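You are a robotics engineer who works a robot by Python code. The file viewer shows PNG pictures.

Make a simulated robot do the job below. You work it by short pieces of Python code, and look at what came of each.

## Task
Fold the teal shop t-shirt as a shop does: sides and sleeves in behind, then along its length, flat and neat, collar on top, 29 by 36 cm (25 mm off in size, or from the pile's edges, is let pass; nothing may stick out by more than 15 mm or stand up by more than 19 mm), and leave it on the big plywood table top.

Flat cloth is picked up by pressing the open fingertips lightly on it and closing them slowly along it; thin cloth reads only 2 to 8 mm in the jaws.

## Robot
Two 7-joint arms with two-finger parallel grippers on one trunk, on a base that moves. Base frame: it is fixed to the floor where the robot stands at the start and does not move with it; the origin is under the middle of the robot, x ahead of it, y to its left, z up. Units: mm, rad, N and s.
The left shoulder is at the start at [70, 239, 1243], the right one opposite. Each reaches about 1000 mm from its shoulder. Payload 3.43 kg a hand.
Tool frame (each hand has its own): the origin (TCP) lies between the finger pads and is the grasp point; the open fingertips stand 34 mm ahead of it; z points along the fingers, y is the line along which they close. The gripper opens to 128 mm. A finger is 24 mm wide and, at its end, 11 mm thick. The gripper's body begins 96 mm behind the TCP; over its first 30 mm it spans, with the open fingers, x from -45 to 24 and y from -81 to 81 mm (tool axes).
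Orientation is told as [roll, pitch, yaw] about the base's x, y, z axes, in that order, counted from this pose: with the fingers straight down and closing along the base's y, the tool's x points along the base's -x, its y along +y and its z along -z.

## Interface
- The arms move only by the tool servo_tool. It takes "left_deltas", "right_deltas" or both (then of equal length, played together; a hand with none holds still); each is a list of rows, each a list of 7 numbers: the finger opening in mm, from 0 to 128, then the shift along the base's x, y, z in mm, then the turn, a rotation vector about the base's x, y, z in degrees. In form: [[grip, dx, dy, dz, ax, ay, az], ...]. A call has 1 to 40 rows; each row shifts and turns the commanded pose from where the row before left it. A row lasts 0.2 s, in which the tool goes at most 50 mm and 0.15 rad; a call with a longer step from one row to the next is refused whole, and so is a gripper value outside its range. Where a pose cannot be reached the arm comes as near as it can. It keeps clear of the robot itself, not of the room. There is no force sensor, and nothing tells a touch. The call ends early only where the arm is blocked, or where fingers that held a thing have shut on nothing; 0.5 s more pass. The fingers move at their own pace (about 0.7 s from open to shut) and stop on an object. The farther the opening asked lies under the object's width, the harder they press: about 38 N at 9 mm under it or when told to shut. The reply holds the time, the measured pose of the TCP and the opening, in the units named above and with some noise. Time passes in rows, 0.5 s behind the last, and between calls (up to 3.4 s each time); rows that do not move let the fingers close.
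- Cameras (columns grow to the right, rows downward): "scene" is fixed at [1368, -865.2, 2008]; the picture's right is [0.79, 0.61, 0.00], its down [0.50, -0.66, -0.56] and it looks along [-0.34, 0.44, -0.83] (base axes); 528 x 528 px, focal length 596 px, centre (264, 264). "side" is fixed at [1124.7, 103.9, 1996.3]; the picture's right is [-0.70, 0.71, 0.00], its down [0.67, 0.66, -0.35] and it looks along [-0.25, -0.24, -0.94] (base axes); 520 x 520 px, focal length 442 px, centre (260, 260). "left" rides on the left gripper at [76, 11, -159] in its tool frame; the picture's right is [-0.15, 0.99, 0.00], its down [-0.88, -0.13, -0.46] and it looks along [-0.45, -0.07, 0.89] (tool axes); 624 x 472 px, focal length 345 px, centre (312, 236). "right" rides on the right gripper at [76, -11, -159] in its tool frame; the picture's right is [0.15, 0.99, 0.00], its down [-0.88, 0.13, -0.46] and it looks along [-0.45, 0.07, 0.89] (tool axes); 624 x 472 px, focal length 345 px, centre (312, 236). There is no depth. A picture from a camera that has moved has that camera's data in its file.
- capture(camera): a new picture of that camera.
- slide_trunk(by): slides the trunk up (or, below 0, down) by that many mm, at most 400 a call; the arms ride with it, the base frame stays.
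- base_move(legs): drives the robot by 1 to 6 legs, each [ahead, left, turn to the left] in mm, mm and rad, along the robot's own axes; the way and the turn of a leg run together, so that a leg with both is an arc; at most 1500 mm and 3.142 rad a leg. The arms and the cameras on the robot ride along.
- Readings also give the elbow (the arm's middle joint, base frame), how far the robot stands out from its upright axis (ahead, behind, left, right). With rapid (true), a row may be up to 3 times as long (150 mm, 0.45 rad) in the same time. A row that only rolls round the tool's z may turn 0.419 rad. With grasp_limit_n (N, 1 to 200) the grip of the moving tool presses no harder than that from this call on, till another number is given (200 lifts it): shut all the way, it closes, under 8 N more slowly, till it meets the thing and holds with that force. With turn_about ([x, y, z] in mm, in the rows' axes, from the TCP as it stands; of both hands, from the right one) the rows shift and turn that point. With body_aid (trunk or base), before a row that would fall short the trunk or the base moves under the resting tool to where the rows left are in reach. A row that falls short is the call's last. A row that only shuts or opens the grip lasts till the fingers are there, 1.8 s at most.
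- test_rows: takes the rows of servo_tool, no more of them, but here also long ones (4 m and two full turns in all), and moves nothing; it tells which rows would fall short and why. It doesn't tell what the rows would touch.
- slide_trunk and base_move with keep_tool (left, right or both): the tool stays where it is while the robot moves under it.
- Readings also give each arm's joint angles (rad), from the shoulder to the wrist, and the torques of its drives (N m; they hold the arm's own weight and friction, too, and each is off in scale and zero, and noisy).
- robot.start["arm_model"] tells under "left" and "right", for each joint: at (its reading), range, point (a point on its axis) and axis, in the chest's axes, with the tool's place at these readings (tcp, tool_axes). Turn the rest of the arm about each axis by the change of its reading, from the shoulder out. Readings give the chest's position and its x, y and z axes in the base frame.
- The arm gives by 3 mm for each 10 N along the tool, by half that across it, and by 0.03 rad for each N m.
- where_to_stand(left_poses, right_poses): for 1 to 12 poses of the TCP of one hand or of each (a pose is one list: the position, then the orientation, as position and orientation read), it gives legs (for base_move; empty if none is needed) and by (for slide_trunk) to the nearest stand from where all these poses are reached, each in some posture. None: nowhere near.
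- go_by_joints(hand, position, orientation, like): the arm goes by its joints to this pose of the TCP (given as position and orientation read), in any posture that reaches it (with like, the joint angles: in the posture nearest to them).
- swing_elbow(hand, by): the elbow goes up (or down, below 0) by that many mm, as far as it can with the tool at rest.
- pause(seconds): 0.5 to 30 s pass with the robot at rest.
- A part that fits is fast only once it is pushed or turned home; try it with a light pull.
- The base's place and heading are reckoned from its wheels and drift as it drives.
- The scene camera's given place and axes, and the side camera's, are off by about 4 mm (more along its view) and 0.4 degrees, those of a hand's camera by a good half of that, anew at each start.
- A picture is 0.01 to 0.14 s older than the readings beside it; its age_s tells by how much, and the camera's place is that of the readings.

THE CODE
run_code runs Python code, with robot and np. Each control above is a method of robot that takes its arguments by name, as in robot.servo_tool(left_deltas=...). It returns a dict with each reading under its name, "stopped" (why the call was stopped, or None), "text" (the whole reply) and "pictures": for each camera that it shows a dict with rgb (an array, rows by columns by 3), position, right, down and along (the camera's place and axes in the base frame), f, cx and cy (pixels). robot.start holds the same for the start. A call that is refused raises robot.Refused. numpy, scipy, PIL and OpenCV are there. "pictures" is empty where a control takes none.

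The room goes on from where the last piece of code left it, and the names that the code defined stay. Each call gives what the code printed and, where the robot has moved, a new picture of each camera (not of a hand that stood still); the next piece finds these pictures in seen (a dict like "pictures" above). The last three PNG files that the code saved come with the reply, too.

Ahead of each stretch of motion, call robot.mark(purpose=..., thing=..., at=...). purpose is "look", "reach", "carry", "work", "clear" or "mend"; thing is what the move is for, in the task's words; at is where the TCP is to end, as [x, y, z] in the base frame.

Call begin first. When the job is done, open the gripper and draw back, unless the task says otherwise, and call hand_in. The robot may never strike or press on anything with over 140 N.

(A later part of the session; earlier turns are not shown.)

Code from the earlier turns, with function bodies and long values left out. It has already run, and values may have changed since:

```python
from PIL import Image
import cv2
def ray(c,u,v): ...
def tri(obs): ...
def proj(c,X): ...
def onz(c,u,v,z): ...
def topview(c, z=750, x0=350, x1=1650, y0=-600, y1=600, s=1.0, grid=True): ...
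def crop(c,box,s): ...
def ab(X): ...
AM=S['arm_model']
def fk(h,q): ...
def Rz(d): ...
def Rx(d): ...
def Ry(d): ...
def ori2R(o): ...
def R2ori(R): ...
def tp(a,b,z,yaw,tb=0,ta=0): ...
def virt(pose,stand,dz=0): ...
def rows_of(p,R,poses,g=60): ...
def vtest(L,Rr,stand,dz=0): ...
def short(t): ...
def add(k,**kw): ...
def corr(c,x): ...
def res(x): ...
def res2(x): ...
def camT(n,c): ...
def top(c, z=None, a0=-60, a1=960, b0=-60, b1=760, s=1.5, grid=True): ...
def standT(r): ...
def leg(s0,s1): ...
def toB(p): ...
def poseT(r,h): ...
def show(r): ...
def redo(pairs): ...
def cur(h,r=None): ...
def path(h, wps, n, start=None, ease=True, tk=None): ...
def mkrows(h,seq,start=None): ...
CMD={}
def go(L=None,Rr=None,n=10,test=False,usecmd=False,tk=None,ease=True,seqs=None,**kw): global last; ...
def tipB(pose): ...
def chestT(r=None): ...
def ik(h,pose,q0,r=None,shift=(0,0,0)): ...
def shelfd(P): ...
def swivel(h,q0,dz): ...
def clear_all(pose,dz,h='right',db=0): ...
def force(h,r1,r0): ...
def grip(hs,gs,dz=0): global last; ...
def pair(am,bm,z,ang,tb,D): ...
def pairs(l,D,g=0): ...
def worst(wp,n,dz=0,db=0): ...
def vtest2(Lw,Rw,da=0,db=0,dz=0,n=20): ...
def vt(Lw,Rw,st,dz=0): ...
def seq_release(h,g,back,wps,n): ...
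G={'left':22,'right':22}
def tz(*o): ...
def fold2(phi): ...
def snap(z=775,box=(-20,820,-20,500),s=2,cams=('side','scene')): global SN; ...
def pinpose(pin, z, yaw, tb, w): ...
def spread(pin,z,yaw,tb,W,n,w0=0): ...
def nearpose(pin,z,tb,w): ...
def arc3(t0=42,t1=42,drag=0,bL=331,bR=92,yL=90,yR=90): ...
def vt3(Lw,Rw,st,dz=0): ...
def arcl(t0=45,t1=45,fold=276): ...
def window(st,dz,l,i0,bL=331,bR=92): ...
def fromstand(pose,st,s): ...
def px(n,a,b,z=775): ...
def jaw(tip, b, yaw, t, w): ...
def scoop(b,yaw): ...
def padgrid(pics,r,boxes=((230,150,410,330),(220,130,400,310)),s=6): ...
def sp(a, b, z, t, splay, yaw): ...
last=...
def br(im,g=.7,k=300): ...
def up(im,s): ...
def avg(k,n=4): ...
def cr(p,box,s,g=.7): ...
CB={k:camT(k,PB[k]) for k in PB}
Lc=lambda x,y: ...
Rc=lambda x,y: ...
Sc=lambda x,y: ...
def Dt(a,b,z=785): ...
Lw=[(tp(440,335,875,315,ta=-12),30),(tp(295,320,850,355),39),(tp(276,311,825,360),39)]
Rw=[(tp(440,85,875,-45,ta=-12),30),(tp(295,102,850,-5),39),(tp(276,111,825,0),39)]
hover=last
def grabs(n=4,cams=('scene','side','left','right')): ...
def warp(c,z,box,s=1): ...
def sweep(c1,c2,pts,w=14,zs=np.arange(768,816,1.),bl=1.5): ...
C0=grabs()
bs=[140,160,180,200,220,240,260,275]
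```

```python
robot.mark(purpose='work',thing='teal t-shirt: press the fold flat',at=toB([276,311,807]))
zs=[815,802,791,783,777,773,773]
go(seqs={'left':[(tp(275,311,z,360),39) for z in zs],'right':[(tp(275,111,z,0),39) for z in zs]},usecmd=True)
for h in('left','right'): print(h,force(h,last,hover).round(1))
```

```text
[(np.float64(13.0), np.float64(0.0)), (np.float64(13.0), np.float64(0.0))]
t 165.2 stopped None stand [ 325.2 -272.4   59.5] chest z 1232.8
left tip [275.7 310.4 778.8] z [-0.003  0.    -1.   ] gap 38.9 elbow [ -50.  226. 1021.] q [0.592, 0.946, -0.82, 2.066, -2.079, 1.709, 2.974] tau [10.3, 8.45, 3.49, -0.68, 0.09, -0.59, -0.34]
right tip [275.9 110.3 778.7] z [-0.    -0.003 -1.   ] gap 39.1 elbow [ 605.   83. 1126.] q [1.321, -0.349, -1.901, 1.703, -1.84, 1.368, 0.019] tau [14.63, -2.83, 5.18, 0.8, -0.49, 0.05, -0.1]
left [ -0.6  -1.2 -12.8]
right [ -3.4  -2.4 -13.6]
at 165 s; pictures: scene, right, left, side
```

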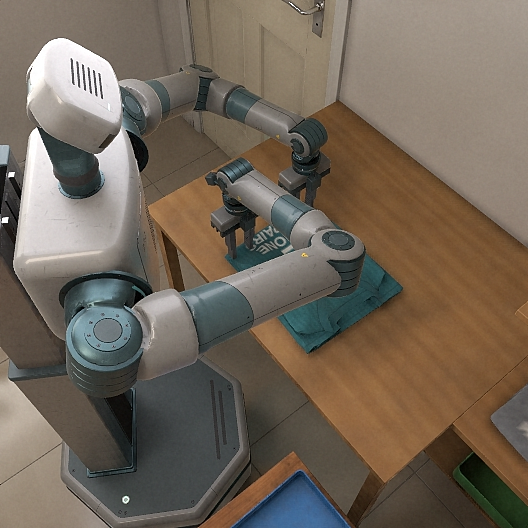

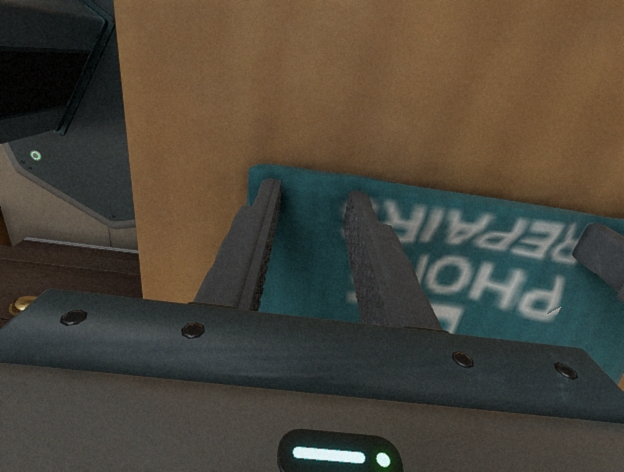

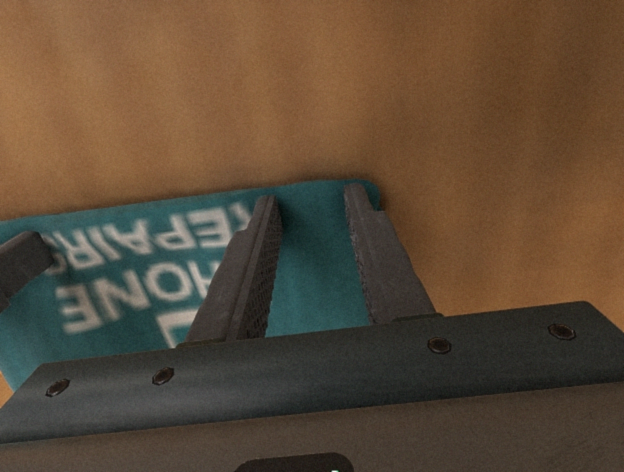

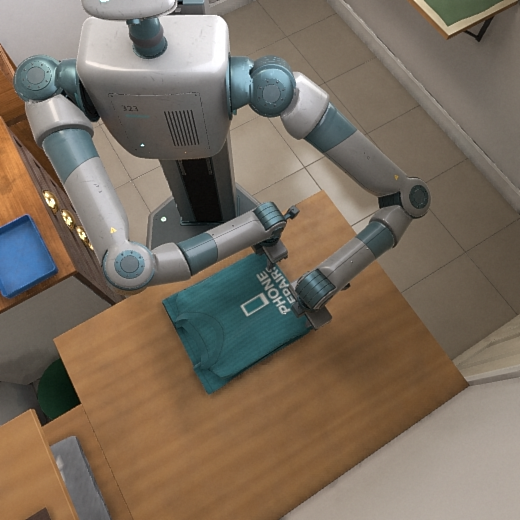

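```python
robot.mark(purpose='reach',thing='teal t-shirt: puffy sides',at=toB([340,311,856]))
W=[(275,786),(279,804),(297,818),(322,823),(338,822)]
go(seqs={'left':[(tp(a,311,z,360),39) for a,z in W],'right':[(tp(a,111,z,0),39) for a,z in W]},usecmd=True)
hover=last
C1=grabs()
for pr in(('left','right'),('side','scene'),('left','side'),('right','side')):
    for a in(278,318):
        print(pr,a,sweep(C1[pr[0]],C1[pr[1]],[(a,b) for b in bs]))
```

```text
[(np.float64(25.5), np.float64(0.0)), (np.float64(25.5), np.float64(0.0))]
t 166.6 stopped None stand [ 325.3 -272.4   59.5] chest z 1231.3
left tip [339.3 310.  822.4] z [-0.003 -0.003 -1.   ] gap 38.9 elbow [ 27. 240. 986.] q [0.654, 0.745, -0.709, 2.054, -2.094, 1.953, 3.016] tau [18.93, 6.8, 6.32, 1.26, -0.23, 0.12, -0.22]
right tip [339.1 110.6 822.9] z [-0.002 -0.003 -1.   ] gap 39.1 elbow [ 670.   79. 1159.] q [1.414, -0.204, -1.833, 1.871, -1.789, 1.4, 0.014] tau [20.62, -1.01, 10.1, 1.94, -0.32, 0.19, 0.04]
('left', 'right') 278 ['791(0.98)', '790(0.94)', '787(0.78)', '785(0.82)', '786(0.84)', '789(0.80)', '793(0.90)', '793(0.91)']
('left', 'right') 318 ['797(0.95)', '794(0.72)', '801(0.67)', '779(0.96)', '779(0.92)', '799(0.55)', '794(0.75)', '796(0.98)']
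('side', 'scene') 278 ['815(0.38)', '791(0.65)', '805(0.51)', '815(-0.05)', '768(0.08)', '768(0.58)', '801(0.00)', '781(0.45)']
('side', 'scene') 318 ['792(0.58)', '768(0.31)', '782(0.37)', '770(0.62)', '797(0.26)', '815(0.54)', '815(0.26)', '768(0.08)']
('left', 'side') 278 ['793(0.93)', '793(0.93)', '790(0.91)', '791(0.67)', '815(0.42)', '815(0.41)', '815(0.44)', '815(0.09)']
('left', 'side') 318 ['797(0.93)', '796(0.95)', '785(0.87)', '787(0.63)', '797(0.19)', '810(0.42)', '772(0.28)', '803(0.21)']
('right', 'side') 278 ['788(0.97)', '788(0.96)', '785(0.90)', '783(0.68)', '808(0.24)', '811(0.41)', '815(0.27)', '804(0.39)']
('right', 'side') 318 ['795(0.95)', '792(0.72)', '781(0.61)', '775(0.22)', '796(-0.02)', '815(0.56)', '779(0.16)', '802(0.43)']
at 167 s; pictures: scene, right, left, side
```

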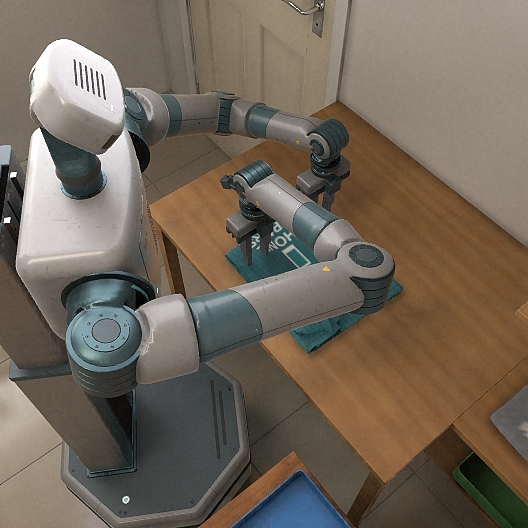

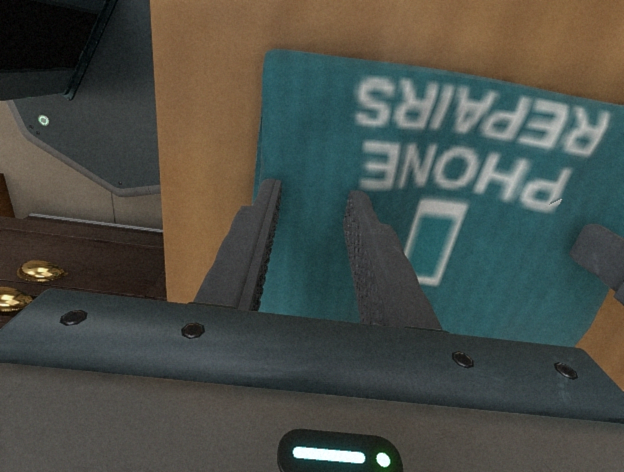

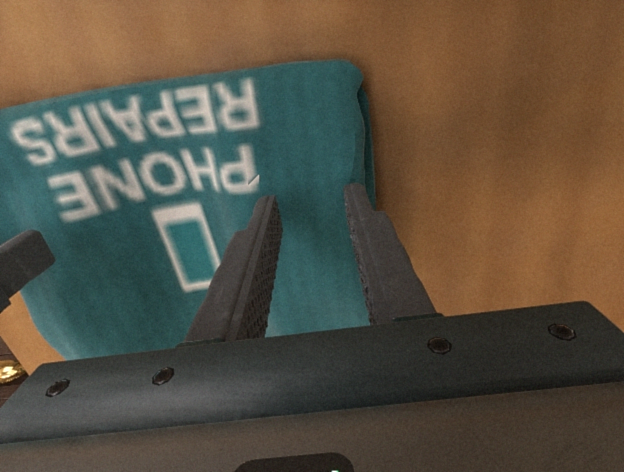

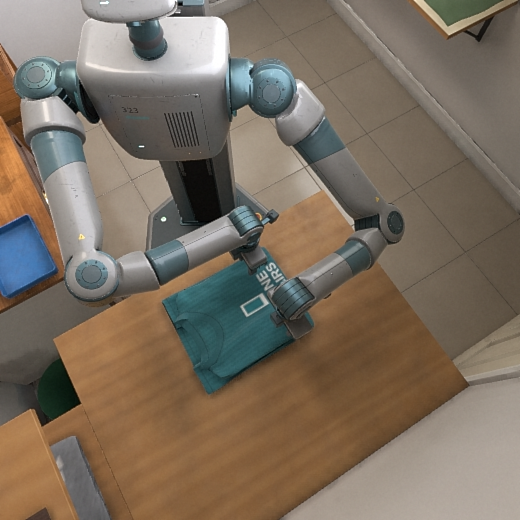

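```python
C1=grabs(12,('left','right'))
def hmap(c1,c2,box=(240,440,50,370),zs=np.arange(770,815,1.),lo=1.5,hi=6,win=9,s=1):
    S=[]
    for z in zs:
        I=[]
        for c in(c1,c2):
            w=warp(c,z,box,s);g=np.log(w.sum(-1)+20)
            I.append(cv2.GaussianBlur(g,(0,0),lo)-cv2.GaussianBlur(g,(0,0),hi))
        B=lambda x:cv2.GaussianBlur(x,(0,0),win)
        S.append(B(I[0]*I[1])/np.sqrt(B(I[0]**2)*B(I[1]**2)+1e-12))
    S=np.array(S);return zs[S.argmax(0)],S.max(0)
def hshow(H,Q,box,fn,th=.55,k=4):
    im=cv2.applyColorMap(((H-770)/40*255).clip(0,255).astype('uint8'),cv2.COLORMAP_JET)[...,::-1].copy();im[Q<th]=60
    im=cv2.resize(im,None,fx=k,fy=k,interpolation=cv2.INTER_NEAREST)
    for a in range(int(np.ceil(box[0]/20))*20+0,box[1],20):
        cv2.putText(im,str(a),(int((a-box[0])*k)-12,12),0,.45,(255,255,255),1)
        for b in range(int(np.ceil(box[2]/20))*20,box[3],20):
            i,j=min(box[3]-b,H.shape[0]-1),a-box[0]
            cv2.putText(im,str(b),(0,int((box[3]-b)*k)),0,.45,(255,255,255),1)
            if Q[i,j]>th: cv2.putText(im,str(int(H[i,j]-770)),(j*k-8,i*k+5),0,.5,(0,0,0),2)
    if fn: Image.fromarray(im).save(fn)
    return im
box=(240,460,50,370)
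H,Q=hmap(C1['left'],C1['right'],box);hshow(H,Q,box,'a.png')
Image.fromarray(np.hstack([cr(C1['left'],(0,30,420,370),2.3),cr(C1['right'],(220,20,624,360),2.3)])).save('b.png')
```

```text
at 167 s; pictures: a.png, b.png
```

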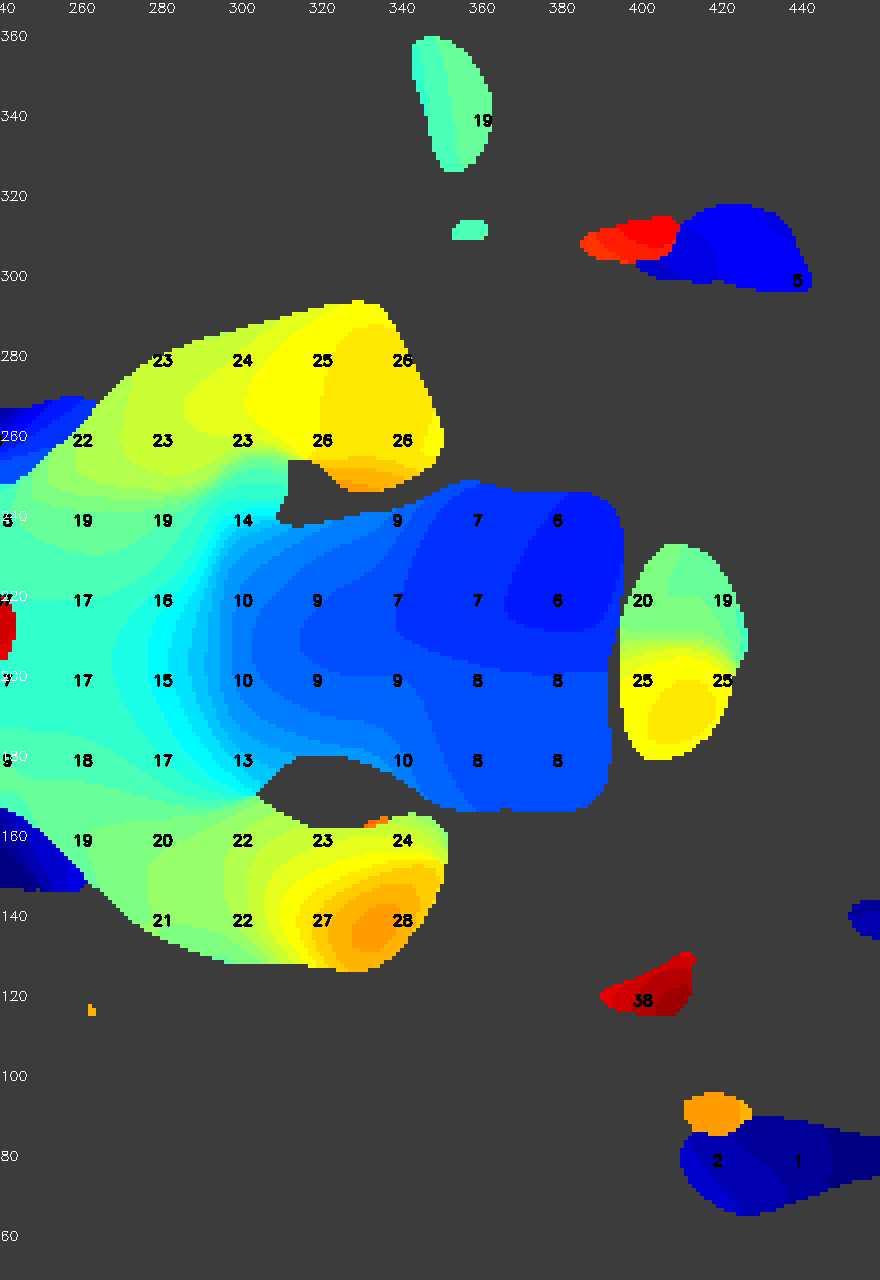

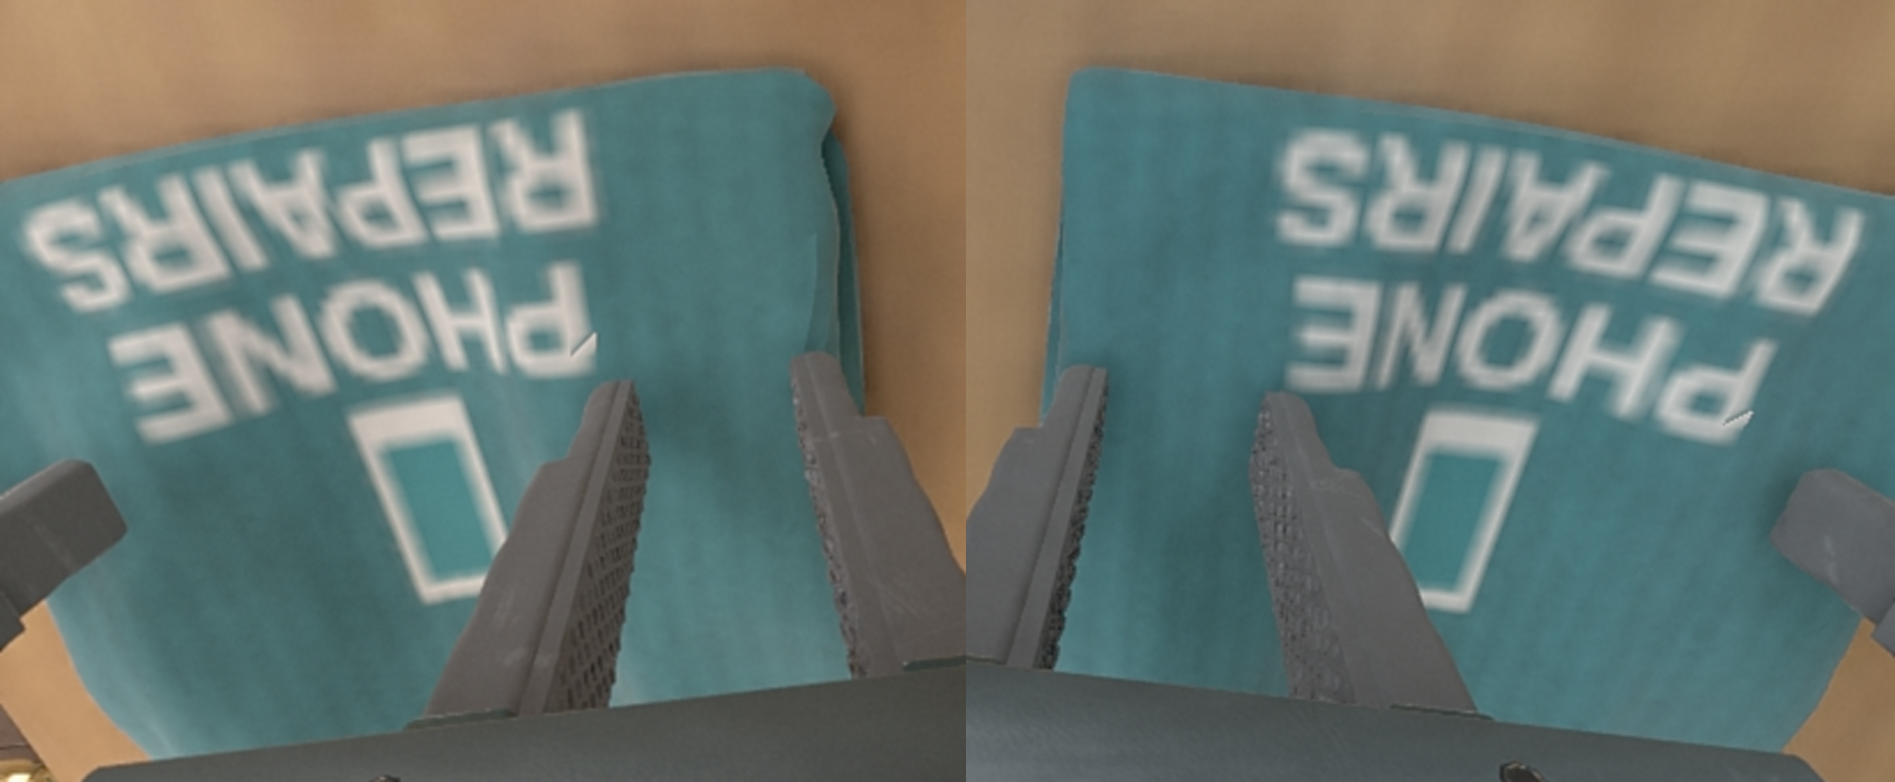

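```python
def tex(c,sg=(1.0,4.0)):
    im=c['rgb'].astype('float32');r,g,b=im[...,0],im[...,1],im[...,2]
    m=((g-r)/(g+r+1)>.17)&(b>r+12)
    m=cv2.erode(m.astype('uint8'),np.ones((5,5),'uint8')).astype('float32')
    L=np.log(g+b+10)
    f=lambda s:cv2.GaussianBlur(L*m,(0,0),s)/(cv2.GaussianBlur(m,(0,0),s)+1e-4)
    d=(f(sg[0])-f(sg[1]))*m
    sd=np.sqrt(cv2.GaussianBlur(d*d,(0,0),5)/(cv2.GaussianBlur(m,(0,0),5)+1e-3))+1e-3
    o=dict(c);o['rgb']=np.stack([np.clip(d/sd,-2.5,2.5),m,m],-1);return o
T1={k:tex(C1[k]) for k in C1}
box=(240,480,50,370)
Image.fromarray(np.hstack([(128+50*warp(T1[k],796,box,3)[...,0]).clip(0,255).astype('uint8') for k in T1])).save('a.png')
```

```text
at 167 s; pictures: a.png
```

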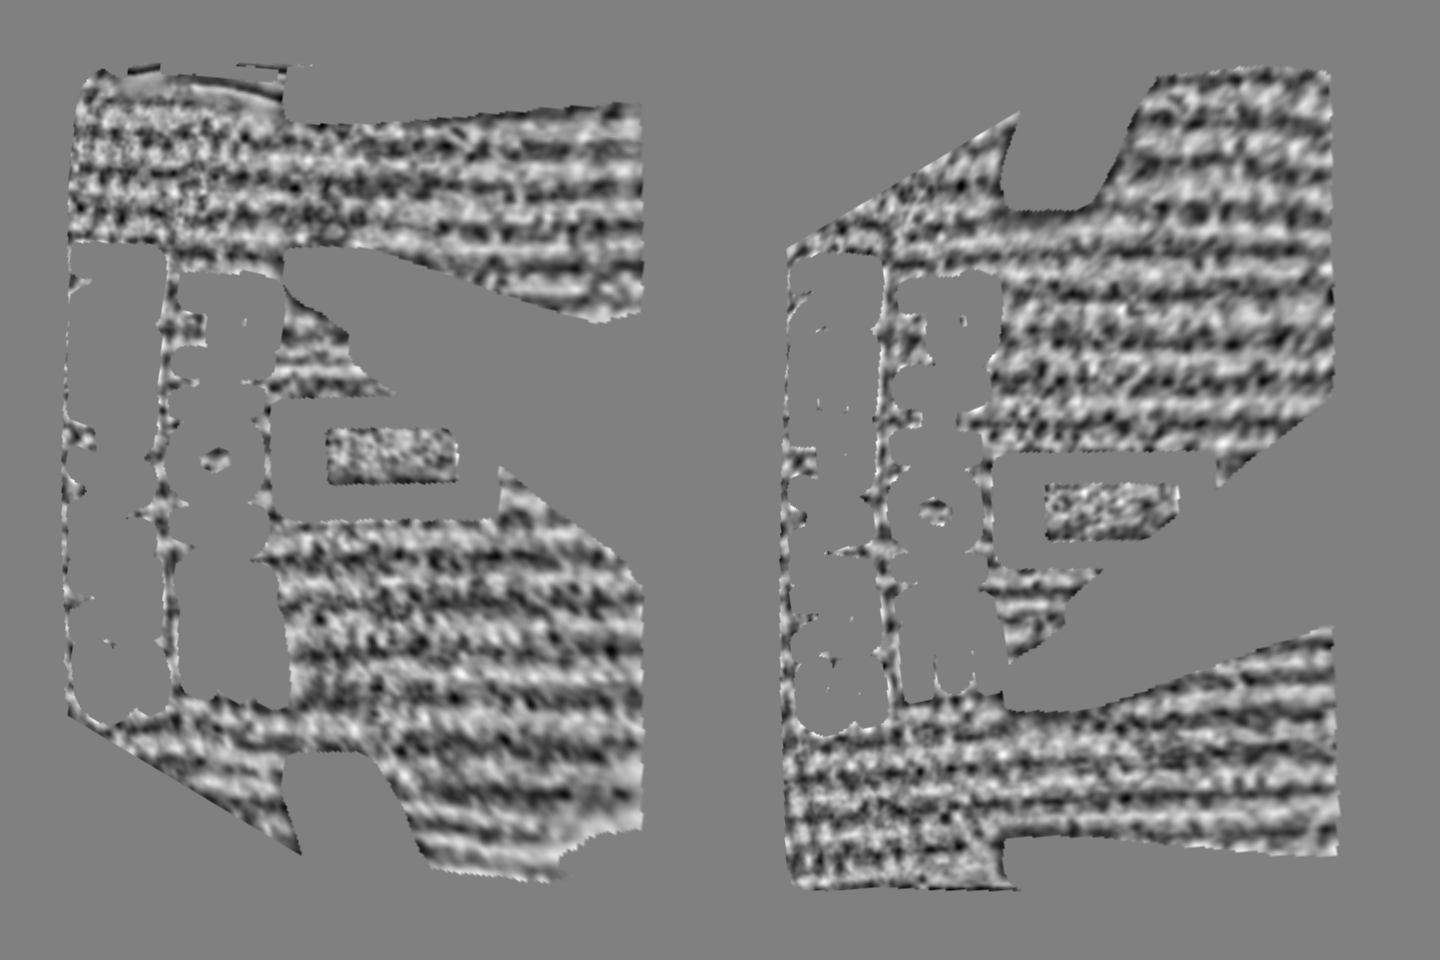

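```python
from scipy.ndimage import gaussian_filter as gf
import itertools
def tex2(c,k):
    im=c['rgb'].astype('float32');r,g,b=im[...,0],im[...,1],im[...,2]
    m=((g-r)/(g+r+1)>.17)&(b>r+10)
    m=cv2.erode(m.astype('uint8'),np.ones((3,3) if k in('side','scene') else (5,5),'uint8')).astype('float32')
    o=dict(c);o['rgb']=np.stack([np.log(g+b+10),m,m],-1);return o
def hmap2(cs,box,zs=np.arange(772,816,1.),sa=8,sb=6):
    T=[tex2(c,k) for k,c in cs];S=[];Wt=[]
    for z in zs:
        I=[];M=[]
        for c in T:
            w=warp(c,z,box,1);L=w[...,0];m=(w[...,1]>.99).astype('float32')
            f=lambda s:gf(L*m,s)/(gf(m,s)+1e-4)
            d=(f((1.5,4))-f((5,4)))*m;d=np.clip(d,-.02,.02)
            d=d/(np.sqrt(gf(d*d,(sb,sa))/(gf(m,(sb,sa))+1e-3))+5e-4)
            I.append(d*m);M.append(m)
        s=0;wt=0
        for i,j in itertools.combinations(range(len(T)),2):
            s=s+I[i]*I[j];wt=wt+M[i]*M[j]
        wt=gf(wt,(sb,sa));S.append(gf(s,(sb,sa))/(wt+.25));Wt.append(wt)
    S=np.array(S);return zs[S.argmax(0)],S.max(0),S
C1.update(grabs(12,('side','scene')))
box=(250,620,50,370)
H,Q,S=hmap2(list(C1.items()),box);hshow(H,Q,box,'a.png',th=.25)
H,Q,S=hmap2(list(CB.items())+[('side',C0['side']),('scene',C0['scene']),('left',C0['left']),('right',C0['right'])],box);hshow(H,Q,box,'b.png',th=.25)
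```

```text
at 167 s; pictures: a.png, b.png
```

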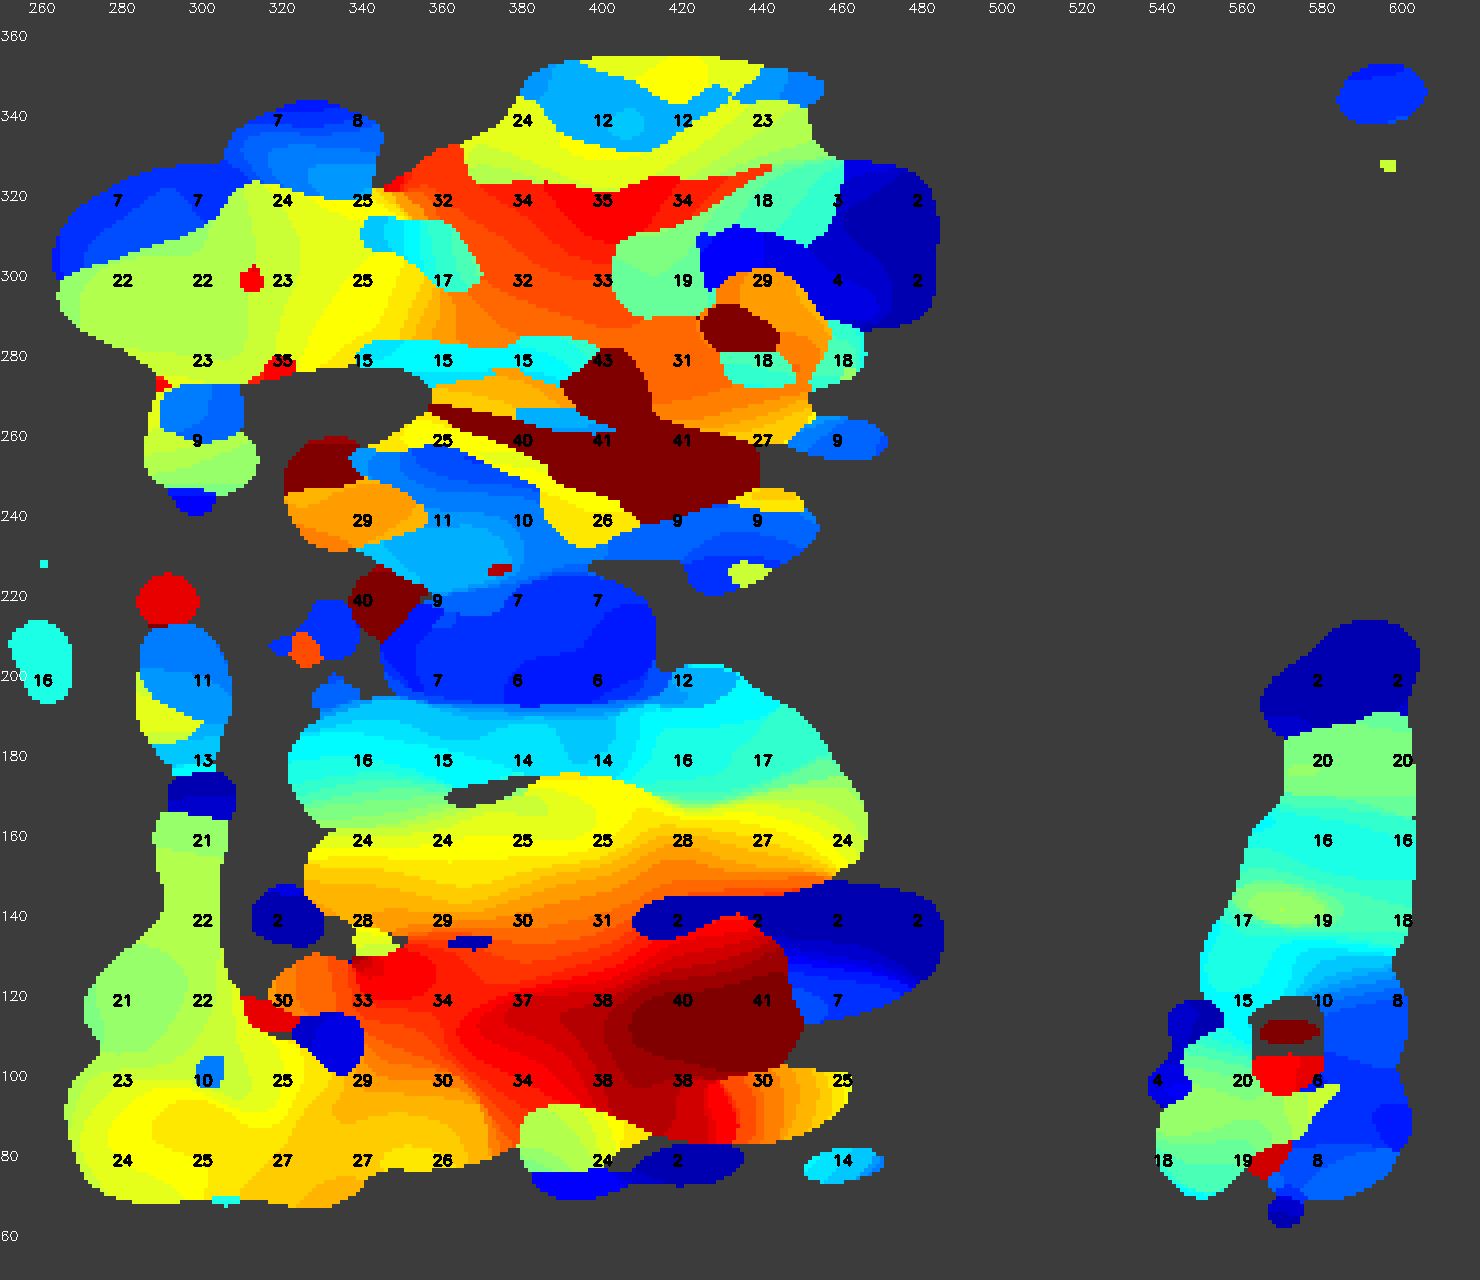

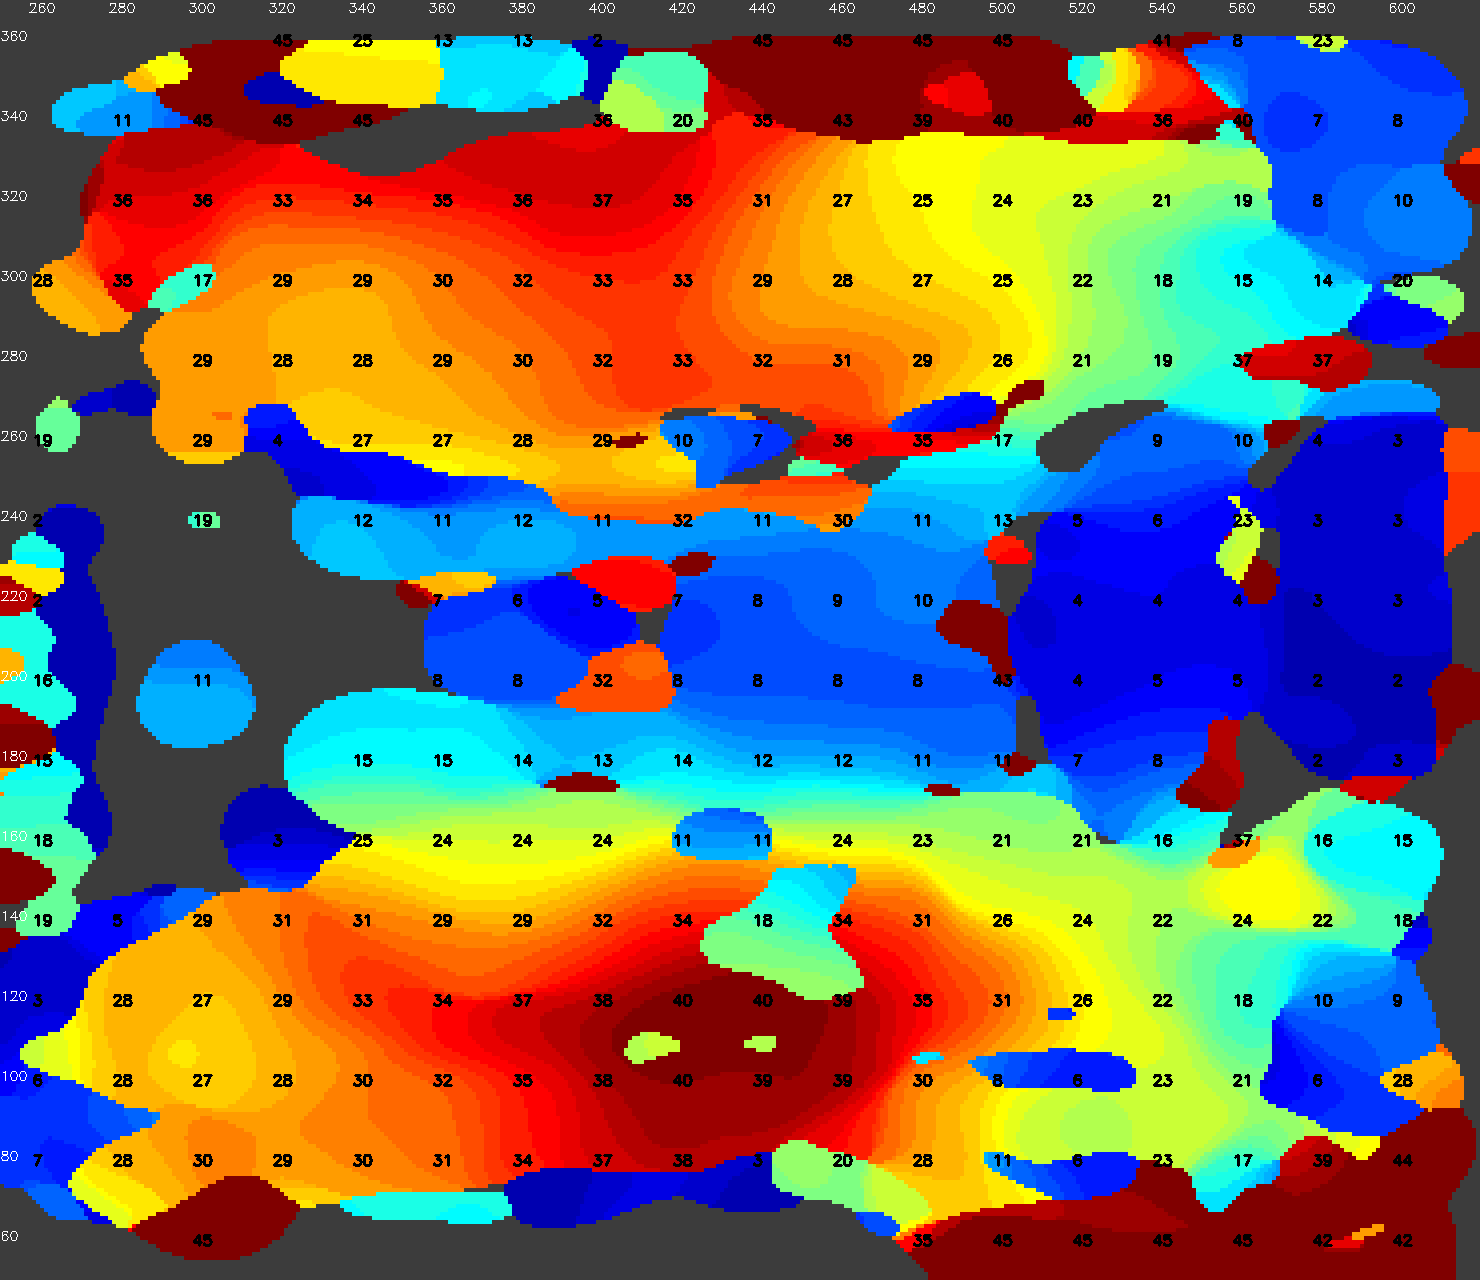

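```python
def pats(h,pts,yaw,zp=775,zu=820,end=None):
    # pts: (a,b,grip); arcs from one press to the next
    p,R=CMD[h];t=p+34*R[:,2];g0=G[h];out=[];prev=np.r_[t,g0]
    for a,b,g in pts:
        n=np.array([a,b,0,g],float)
        if prev[2]<800: prof=[(0,790),(.08,810),(.5,zu),(.92,813),(1,798),(1,785),(1,zp),(1,zp)]
        else: prof=[(.6,prev[2]-5),(1,803),(1,787),(1,zp),(1,zp)]
        for f,z in prof:
            q=prev+(n-prev)*f;out.append((tp(q[0],q[1],z,yaw),q[3] if f<1 else g))
        prev=np.array([a,b,zp,g],float)
    if end is not None:
        n=np.array(list(end),float)
        for f,z in[(0,790),(.08,810),(.4,(820+end[2])/2),(.8,end[2]),(1,end[2])]:
            q=prev+(n-prev)*f;out.append((tp(q[0],q[1],z,yaw),q[3]))
    return out
sq={'left':pats('left',[(345,305,39),(390,305,39),(435,305,39),(480,305,39)],360,end=(520,305,830,39)),
    'right':pats('right',[(345,104,24),(390,102,24),(435,102,24),(480,102,24)],0,end=(520,102,830,24))}
print(len(sq['left']))
go(seqs=sq,usecmd=True,test=True)
```

```text
34
test [(np.float64(21.4), np.float64(0.0)), (np.float64(21.4), np.float64(0.0))] left hand would fall short: row 16, 32 (row 16: joint 6, 7 at its end ; short by 11.0 mm and 0.0 rad; another posture of the arm reaches the last pose)
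at 167 s; pictures: scene, side
```

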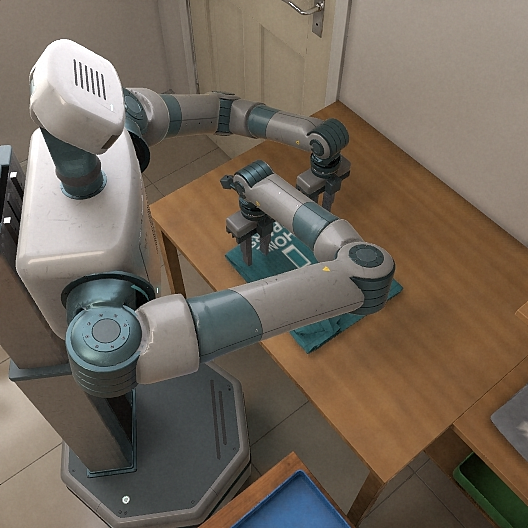

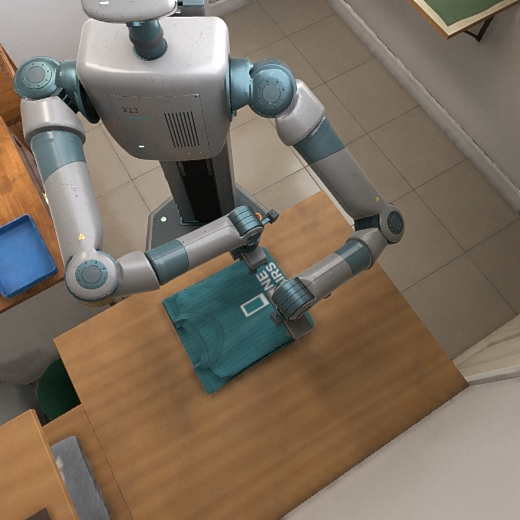

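```python
def reyaw(sq,ys):
    out=[]
    for ((p,R),g),y in zip(sq,ys):
        t=p+34*R[:,2];out.append((tp(t[0],t[1],t[2],y),g))
    return out
n=len(sq['left'])
ys=np.interp(np.arange(n),[0,1,5,6,8,13,14,16,n],[354,348,348,346,338,338,337,333,333]);ys[21:]=333
sq2={'left':reyaw([(p,43) for p,g in sq['left']],ys),'right':sq['right']}
go(seqs=sq2,usecmd=True,test=True)
```

```text
test [(np.float64(21.4), np.float64(6.0)), (np.float64(21.4), np.float64(0.0))] every row is in reach
at 167 s; pictures: scene, side
```

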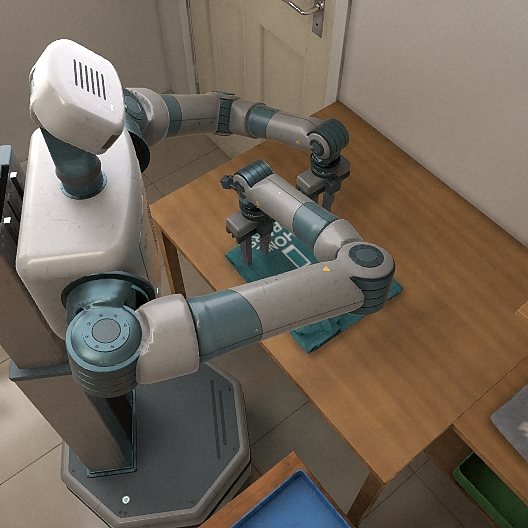

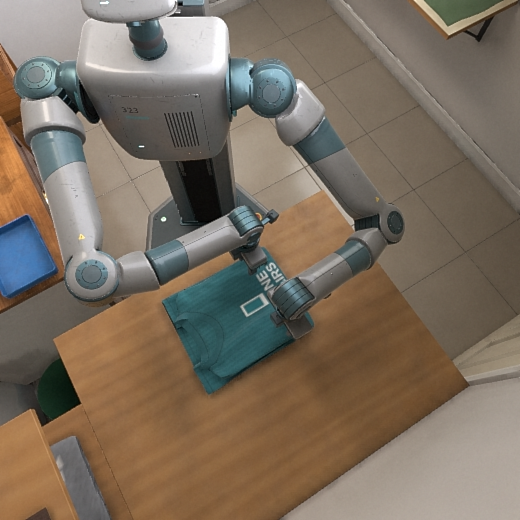

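```python
sq={'left':pats('left',[(345,305,43),(390,305,43),(435,305,43),(480,305,43)],360,zp=774,end=(520,305,830,43)),
    'right':pats('right',[(345,104,24),(390,102,24),(435,102,24),(480,102,24)],0,zp=774,end=(520,102,830,24))}
sq2={'left':[(tp(340,308,821,356),43)]+reyaw([(p,43) for p,g in sq['left']],np.r_[351,ys[1:]]),'right':[(tp(340,108,821,0),24)]+[(p,24) for p,g in sq['right']]}
robot.mark(purpose='work',thing='teal t-shirt: pat the sides flat',at=toB([520,305,864]))
go(seqs=sq2,usecmd=True)
hover=last
C2=grabs(12)
H,Q,S=hmap2(list(C2.items()),box);hshow(H,Q,box,'a.png',th=.25)
```

```text
[(np.float64(21.4), np.float64(5.0)), (np.float64(21.4), np.float64(0.0))]
t 174.2 stopped None stand [ 325.2 -272.4   59.5] chest z 1232.2
left tip [521.2 303.9 830.9] z [-0.003 -0.001 -1.   ] gap 42.8 elbow [ 191.  287. 1027.] q [0.993, 0.442, -1.073, 1.731, -2.068, 1.847, 2.716] tau [25.07, -0.24, 7.57, 1.26, -0.19, -0.11, -0.31]
right tip [521.2 100.8 830.1] z [-0.002 -0.003 -1.   ] gap 24.1 elbow [ 833.    2. 1187.] q [1.485, 0.218, -1.868, 2.08, -1.803, 1.339, -0.199] tau [23.56, 0.23, 8.91, 1.27, -0.34, 0.17, 0.11]
at 174 s; pictures: scene, right, left, side, a.png
```

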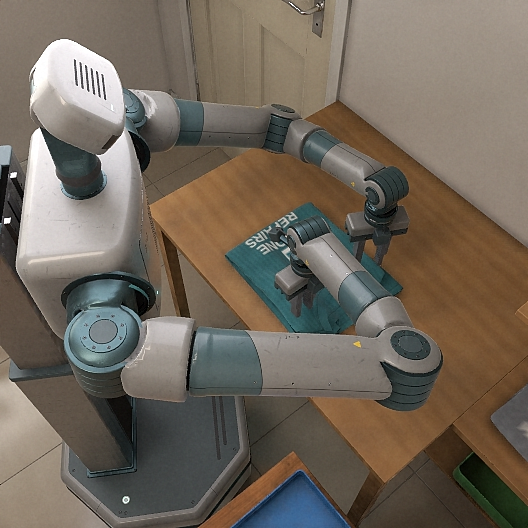

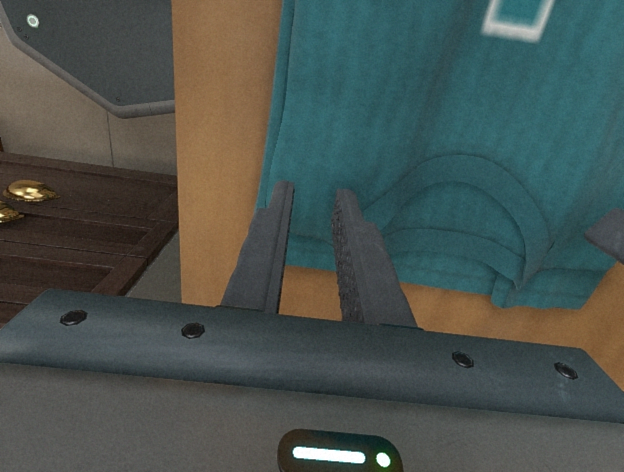

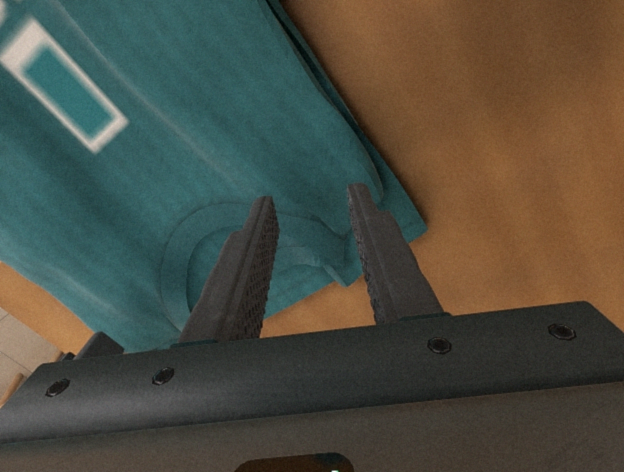

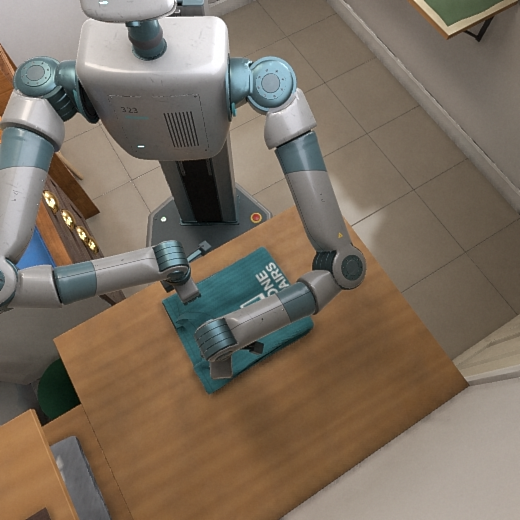

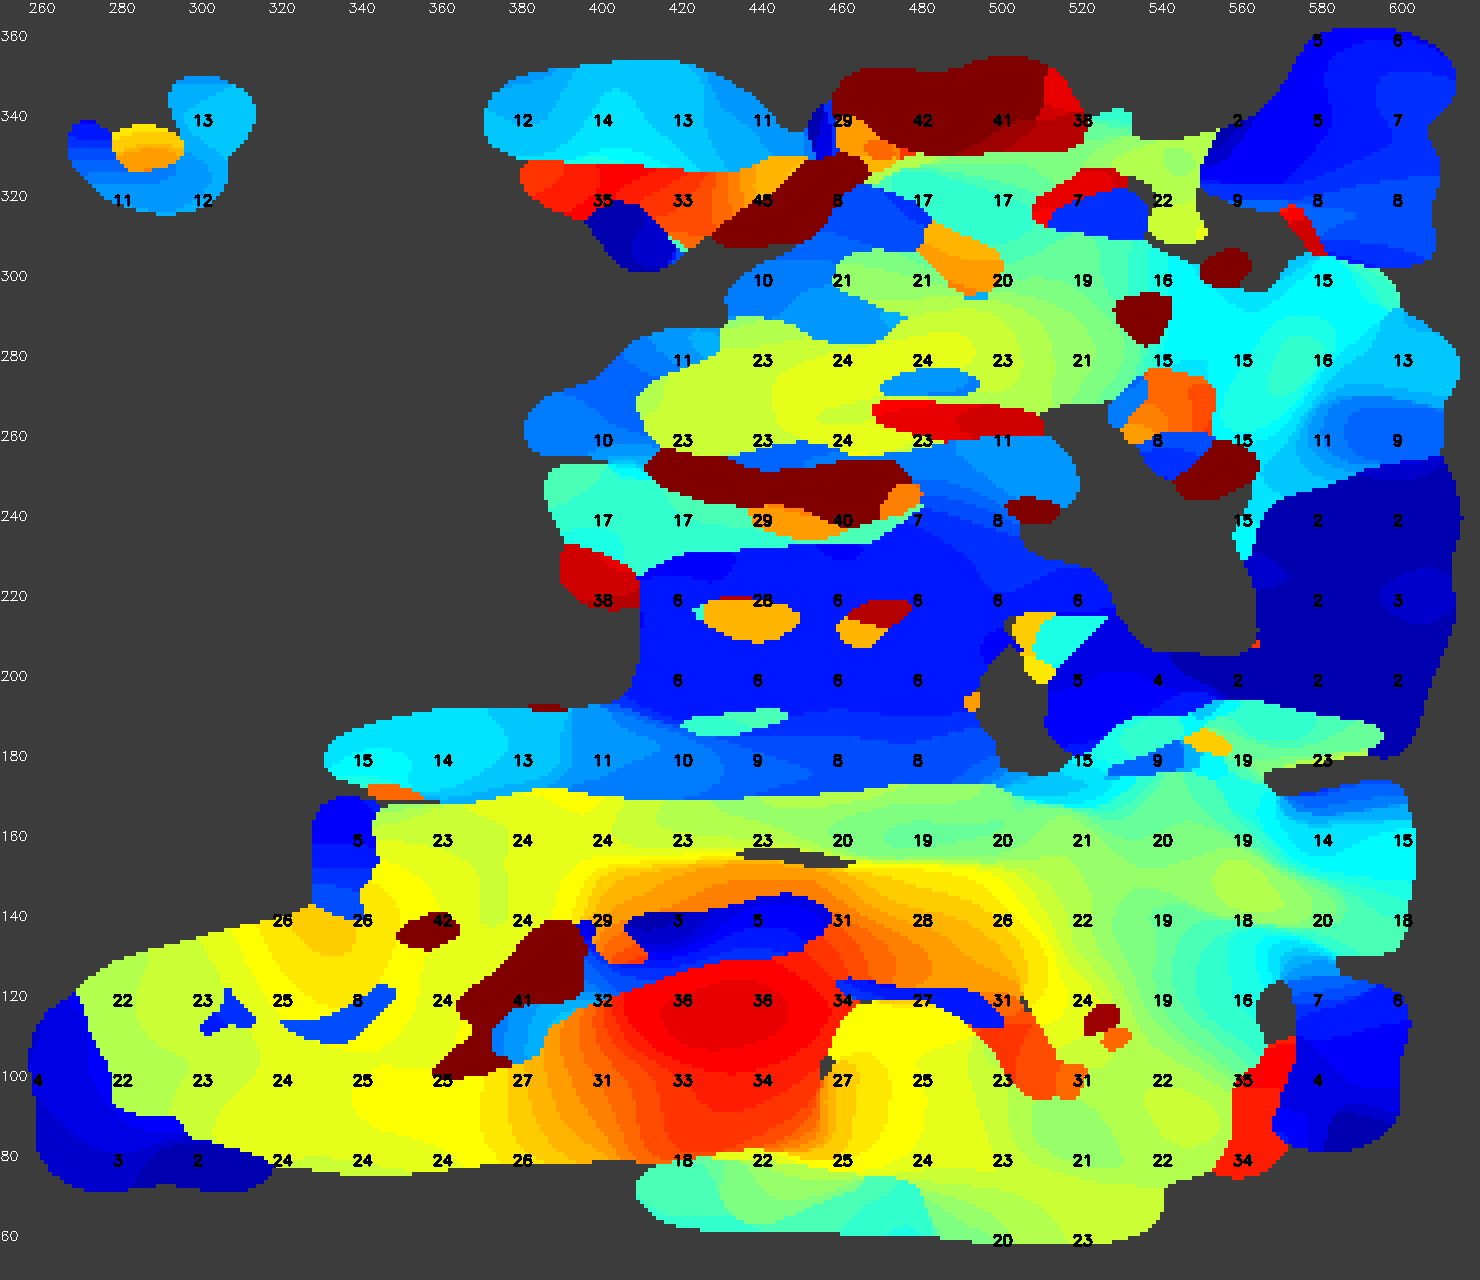

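```python
def sgm(S,zs=np.arange(772,816,1.),pa=.25,pb=.12,mx=6,step=2):
    C=-S[:,::step,::step].transpose(1,2,0);n=len(zs);D=np.abs(np.arange(n)[:,None]-np.arange(n)[None])
    tot=np.zeros_like(C)
    for ax,p in((0,pb),(1,pa)):
        P=np.minimum(p*D**1.6,mx)
        for rev in(0,1):
            X=np.moveaxis(C,ax,0);X=X[::-1] if rev else X;L=np.zeros_like(X);L[0]=X[0]
            for i in range(1,len(X)):
                m=(L[i-1][:,:,None]+P[None]).min(1);L[i]=X[i]+m-m.min(1,keepdims=True)
            L=L[::-1] if rev else L;tot+=np.moveaxis(L,0,ax)
    K=tot.argmin(2);Qs=-np.take_along_axis(C,K[...,None],2)[...,0]
    f=lambda x:cv2.resize(x.astype('float32'),(S.shape[2],S.shape[1]),interpolation=cv2.INTER_NEAREST)
    return f(zs[K]),f(Qs)
H,Q,S=hmap2(list(C2.items()),box,sa=7,sb=4)
Hs,Qs=sgm(S);hshow(Hs,Qs,box,'a.png',th=.1)
Image.fromarray(np.hstack([cr(C2['left'],(0,0,450,360),2.2),cr(C2['right'],(220,0,624,360),2.2)])).save('b.png')
Image.fromarray(np.hstack([cr(C2['scene'],(210,185,420,365),5),cr(C2['side'],(150,230,330,410),5)])).save('c.png')
```

```text
at 174 s; pictures: a.png, b.png, c.png
```

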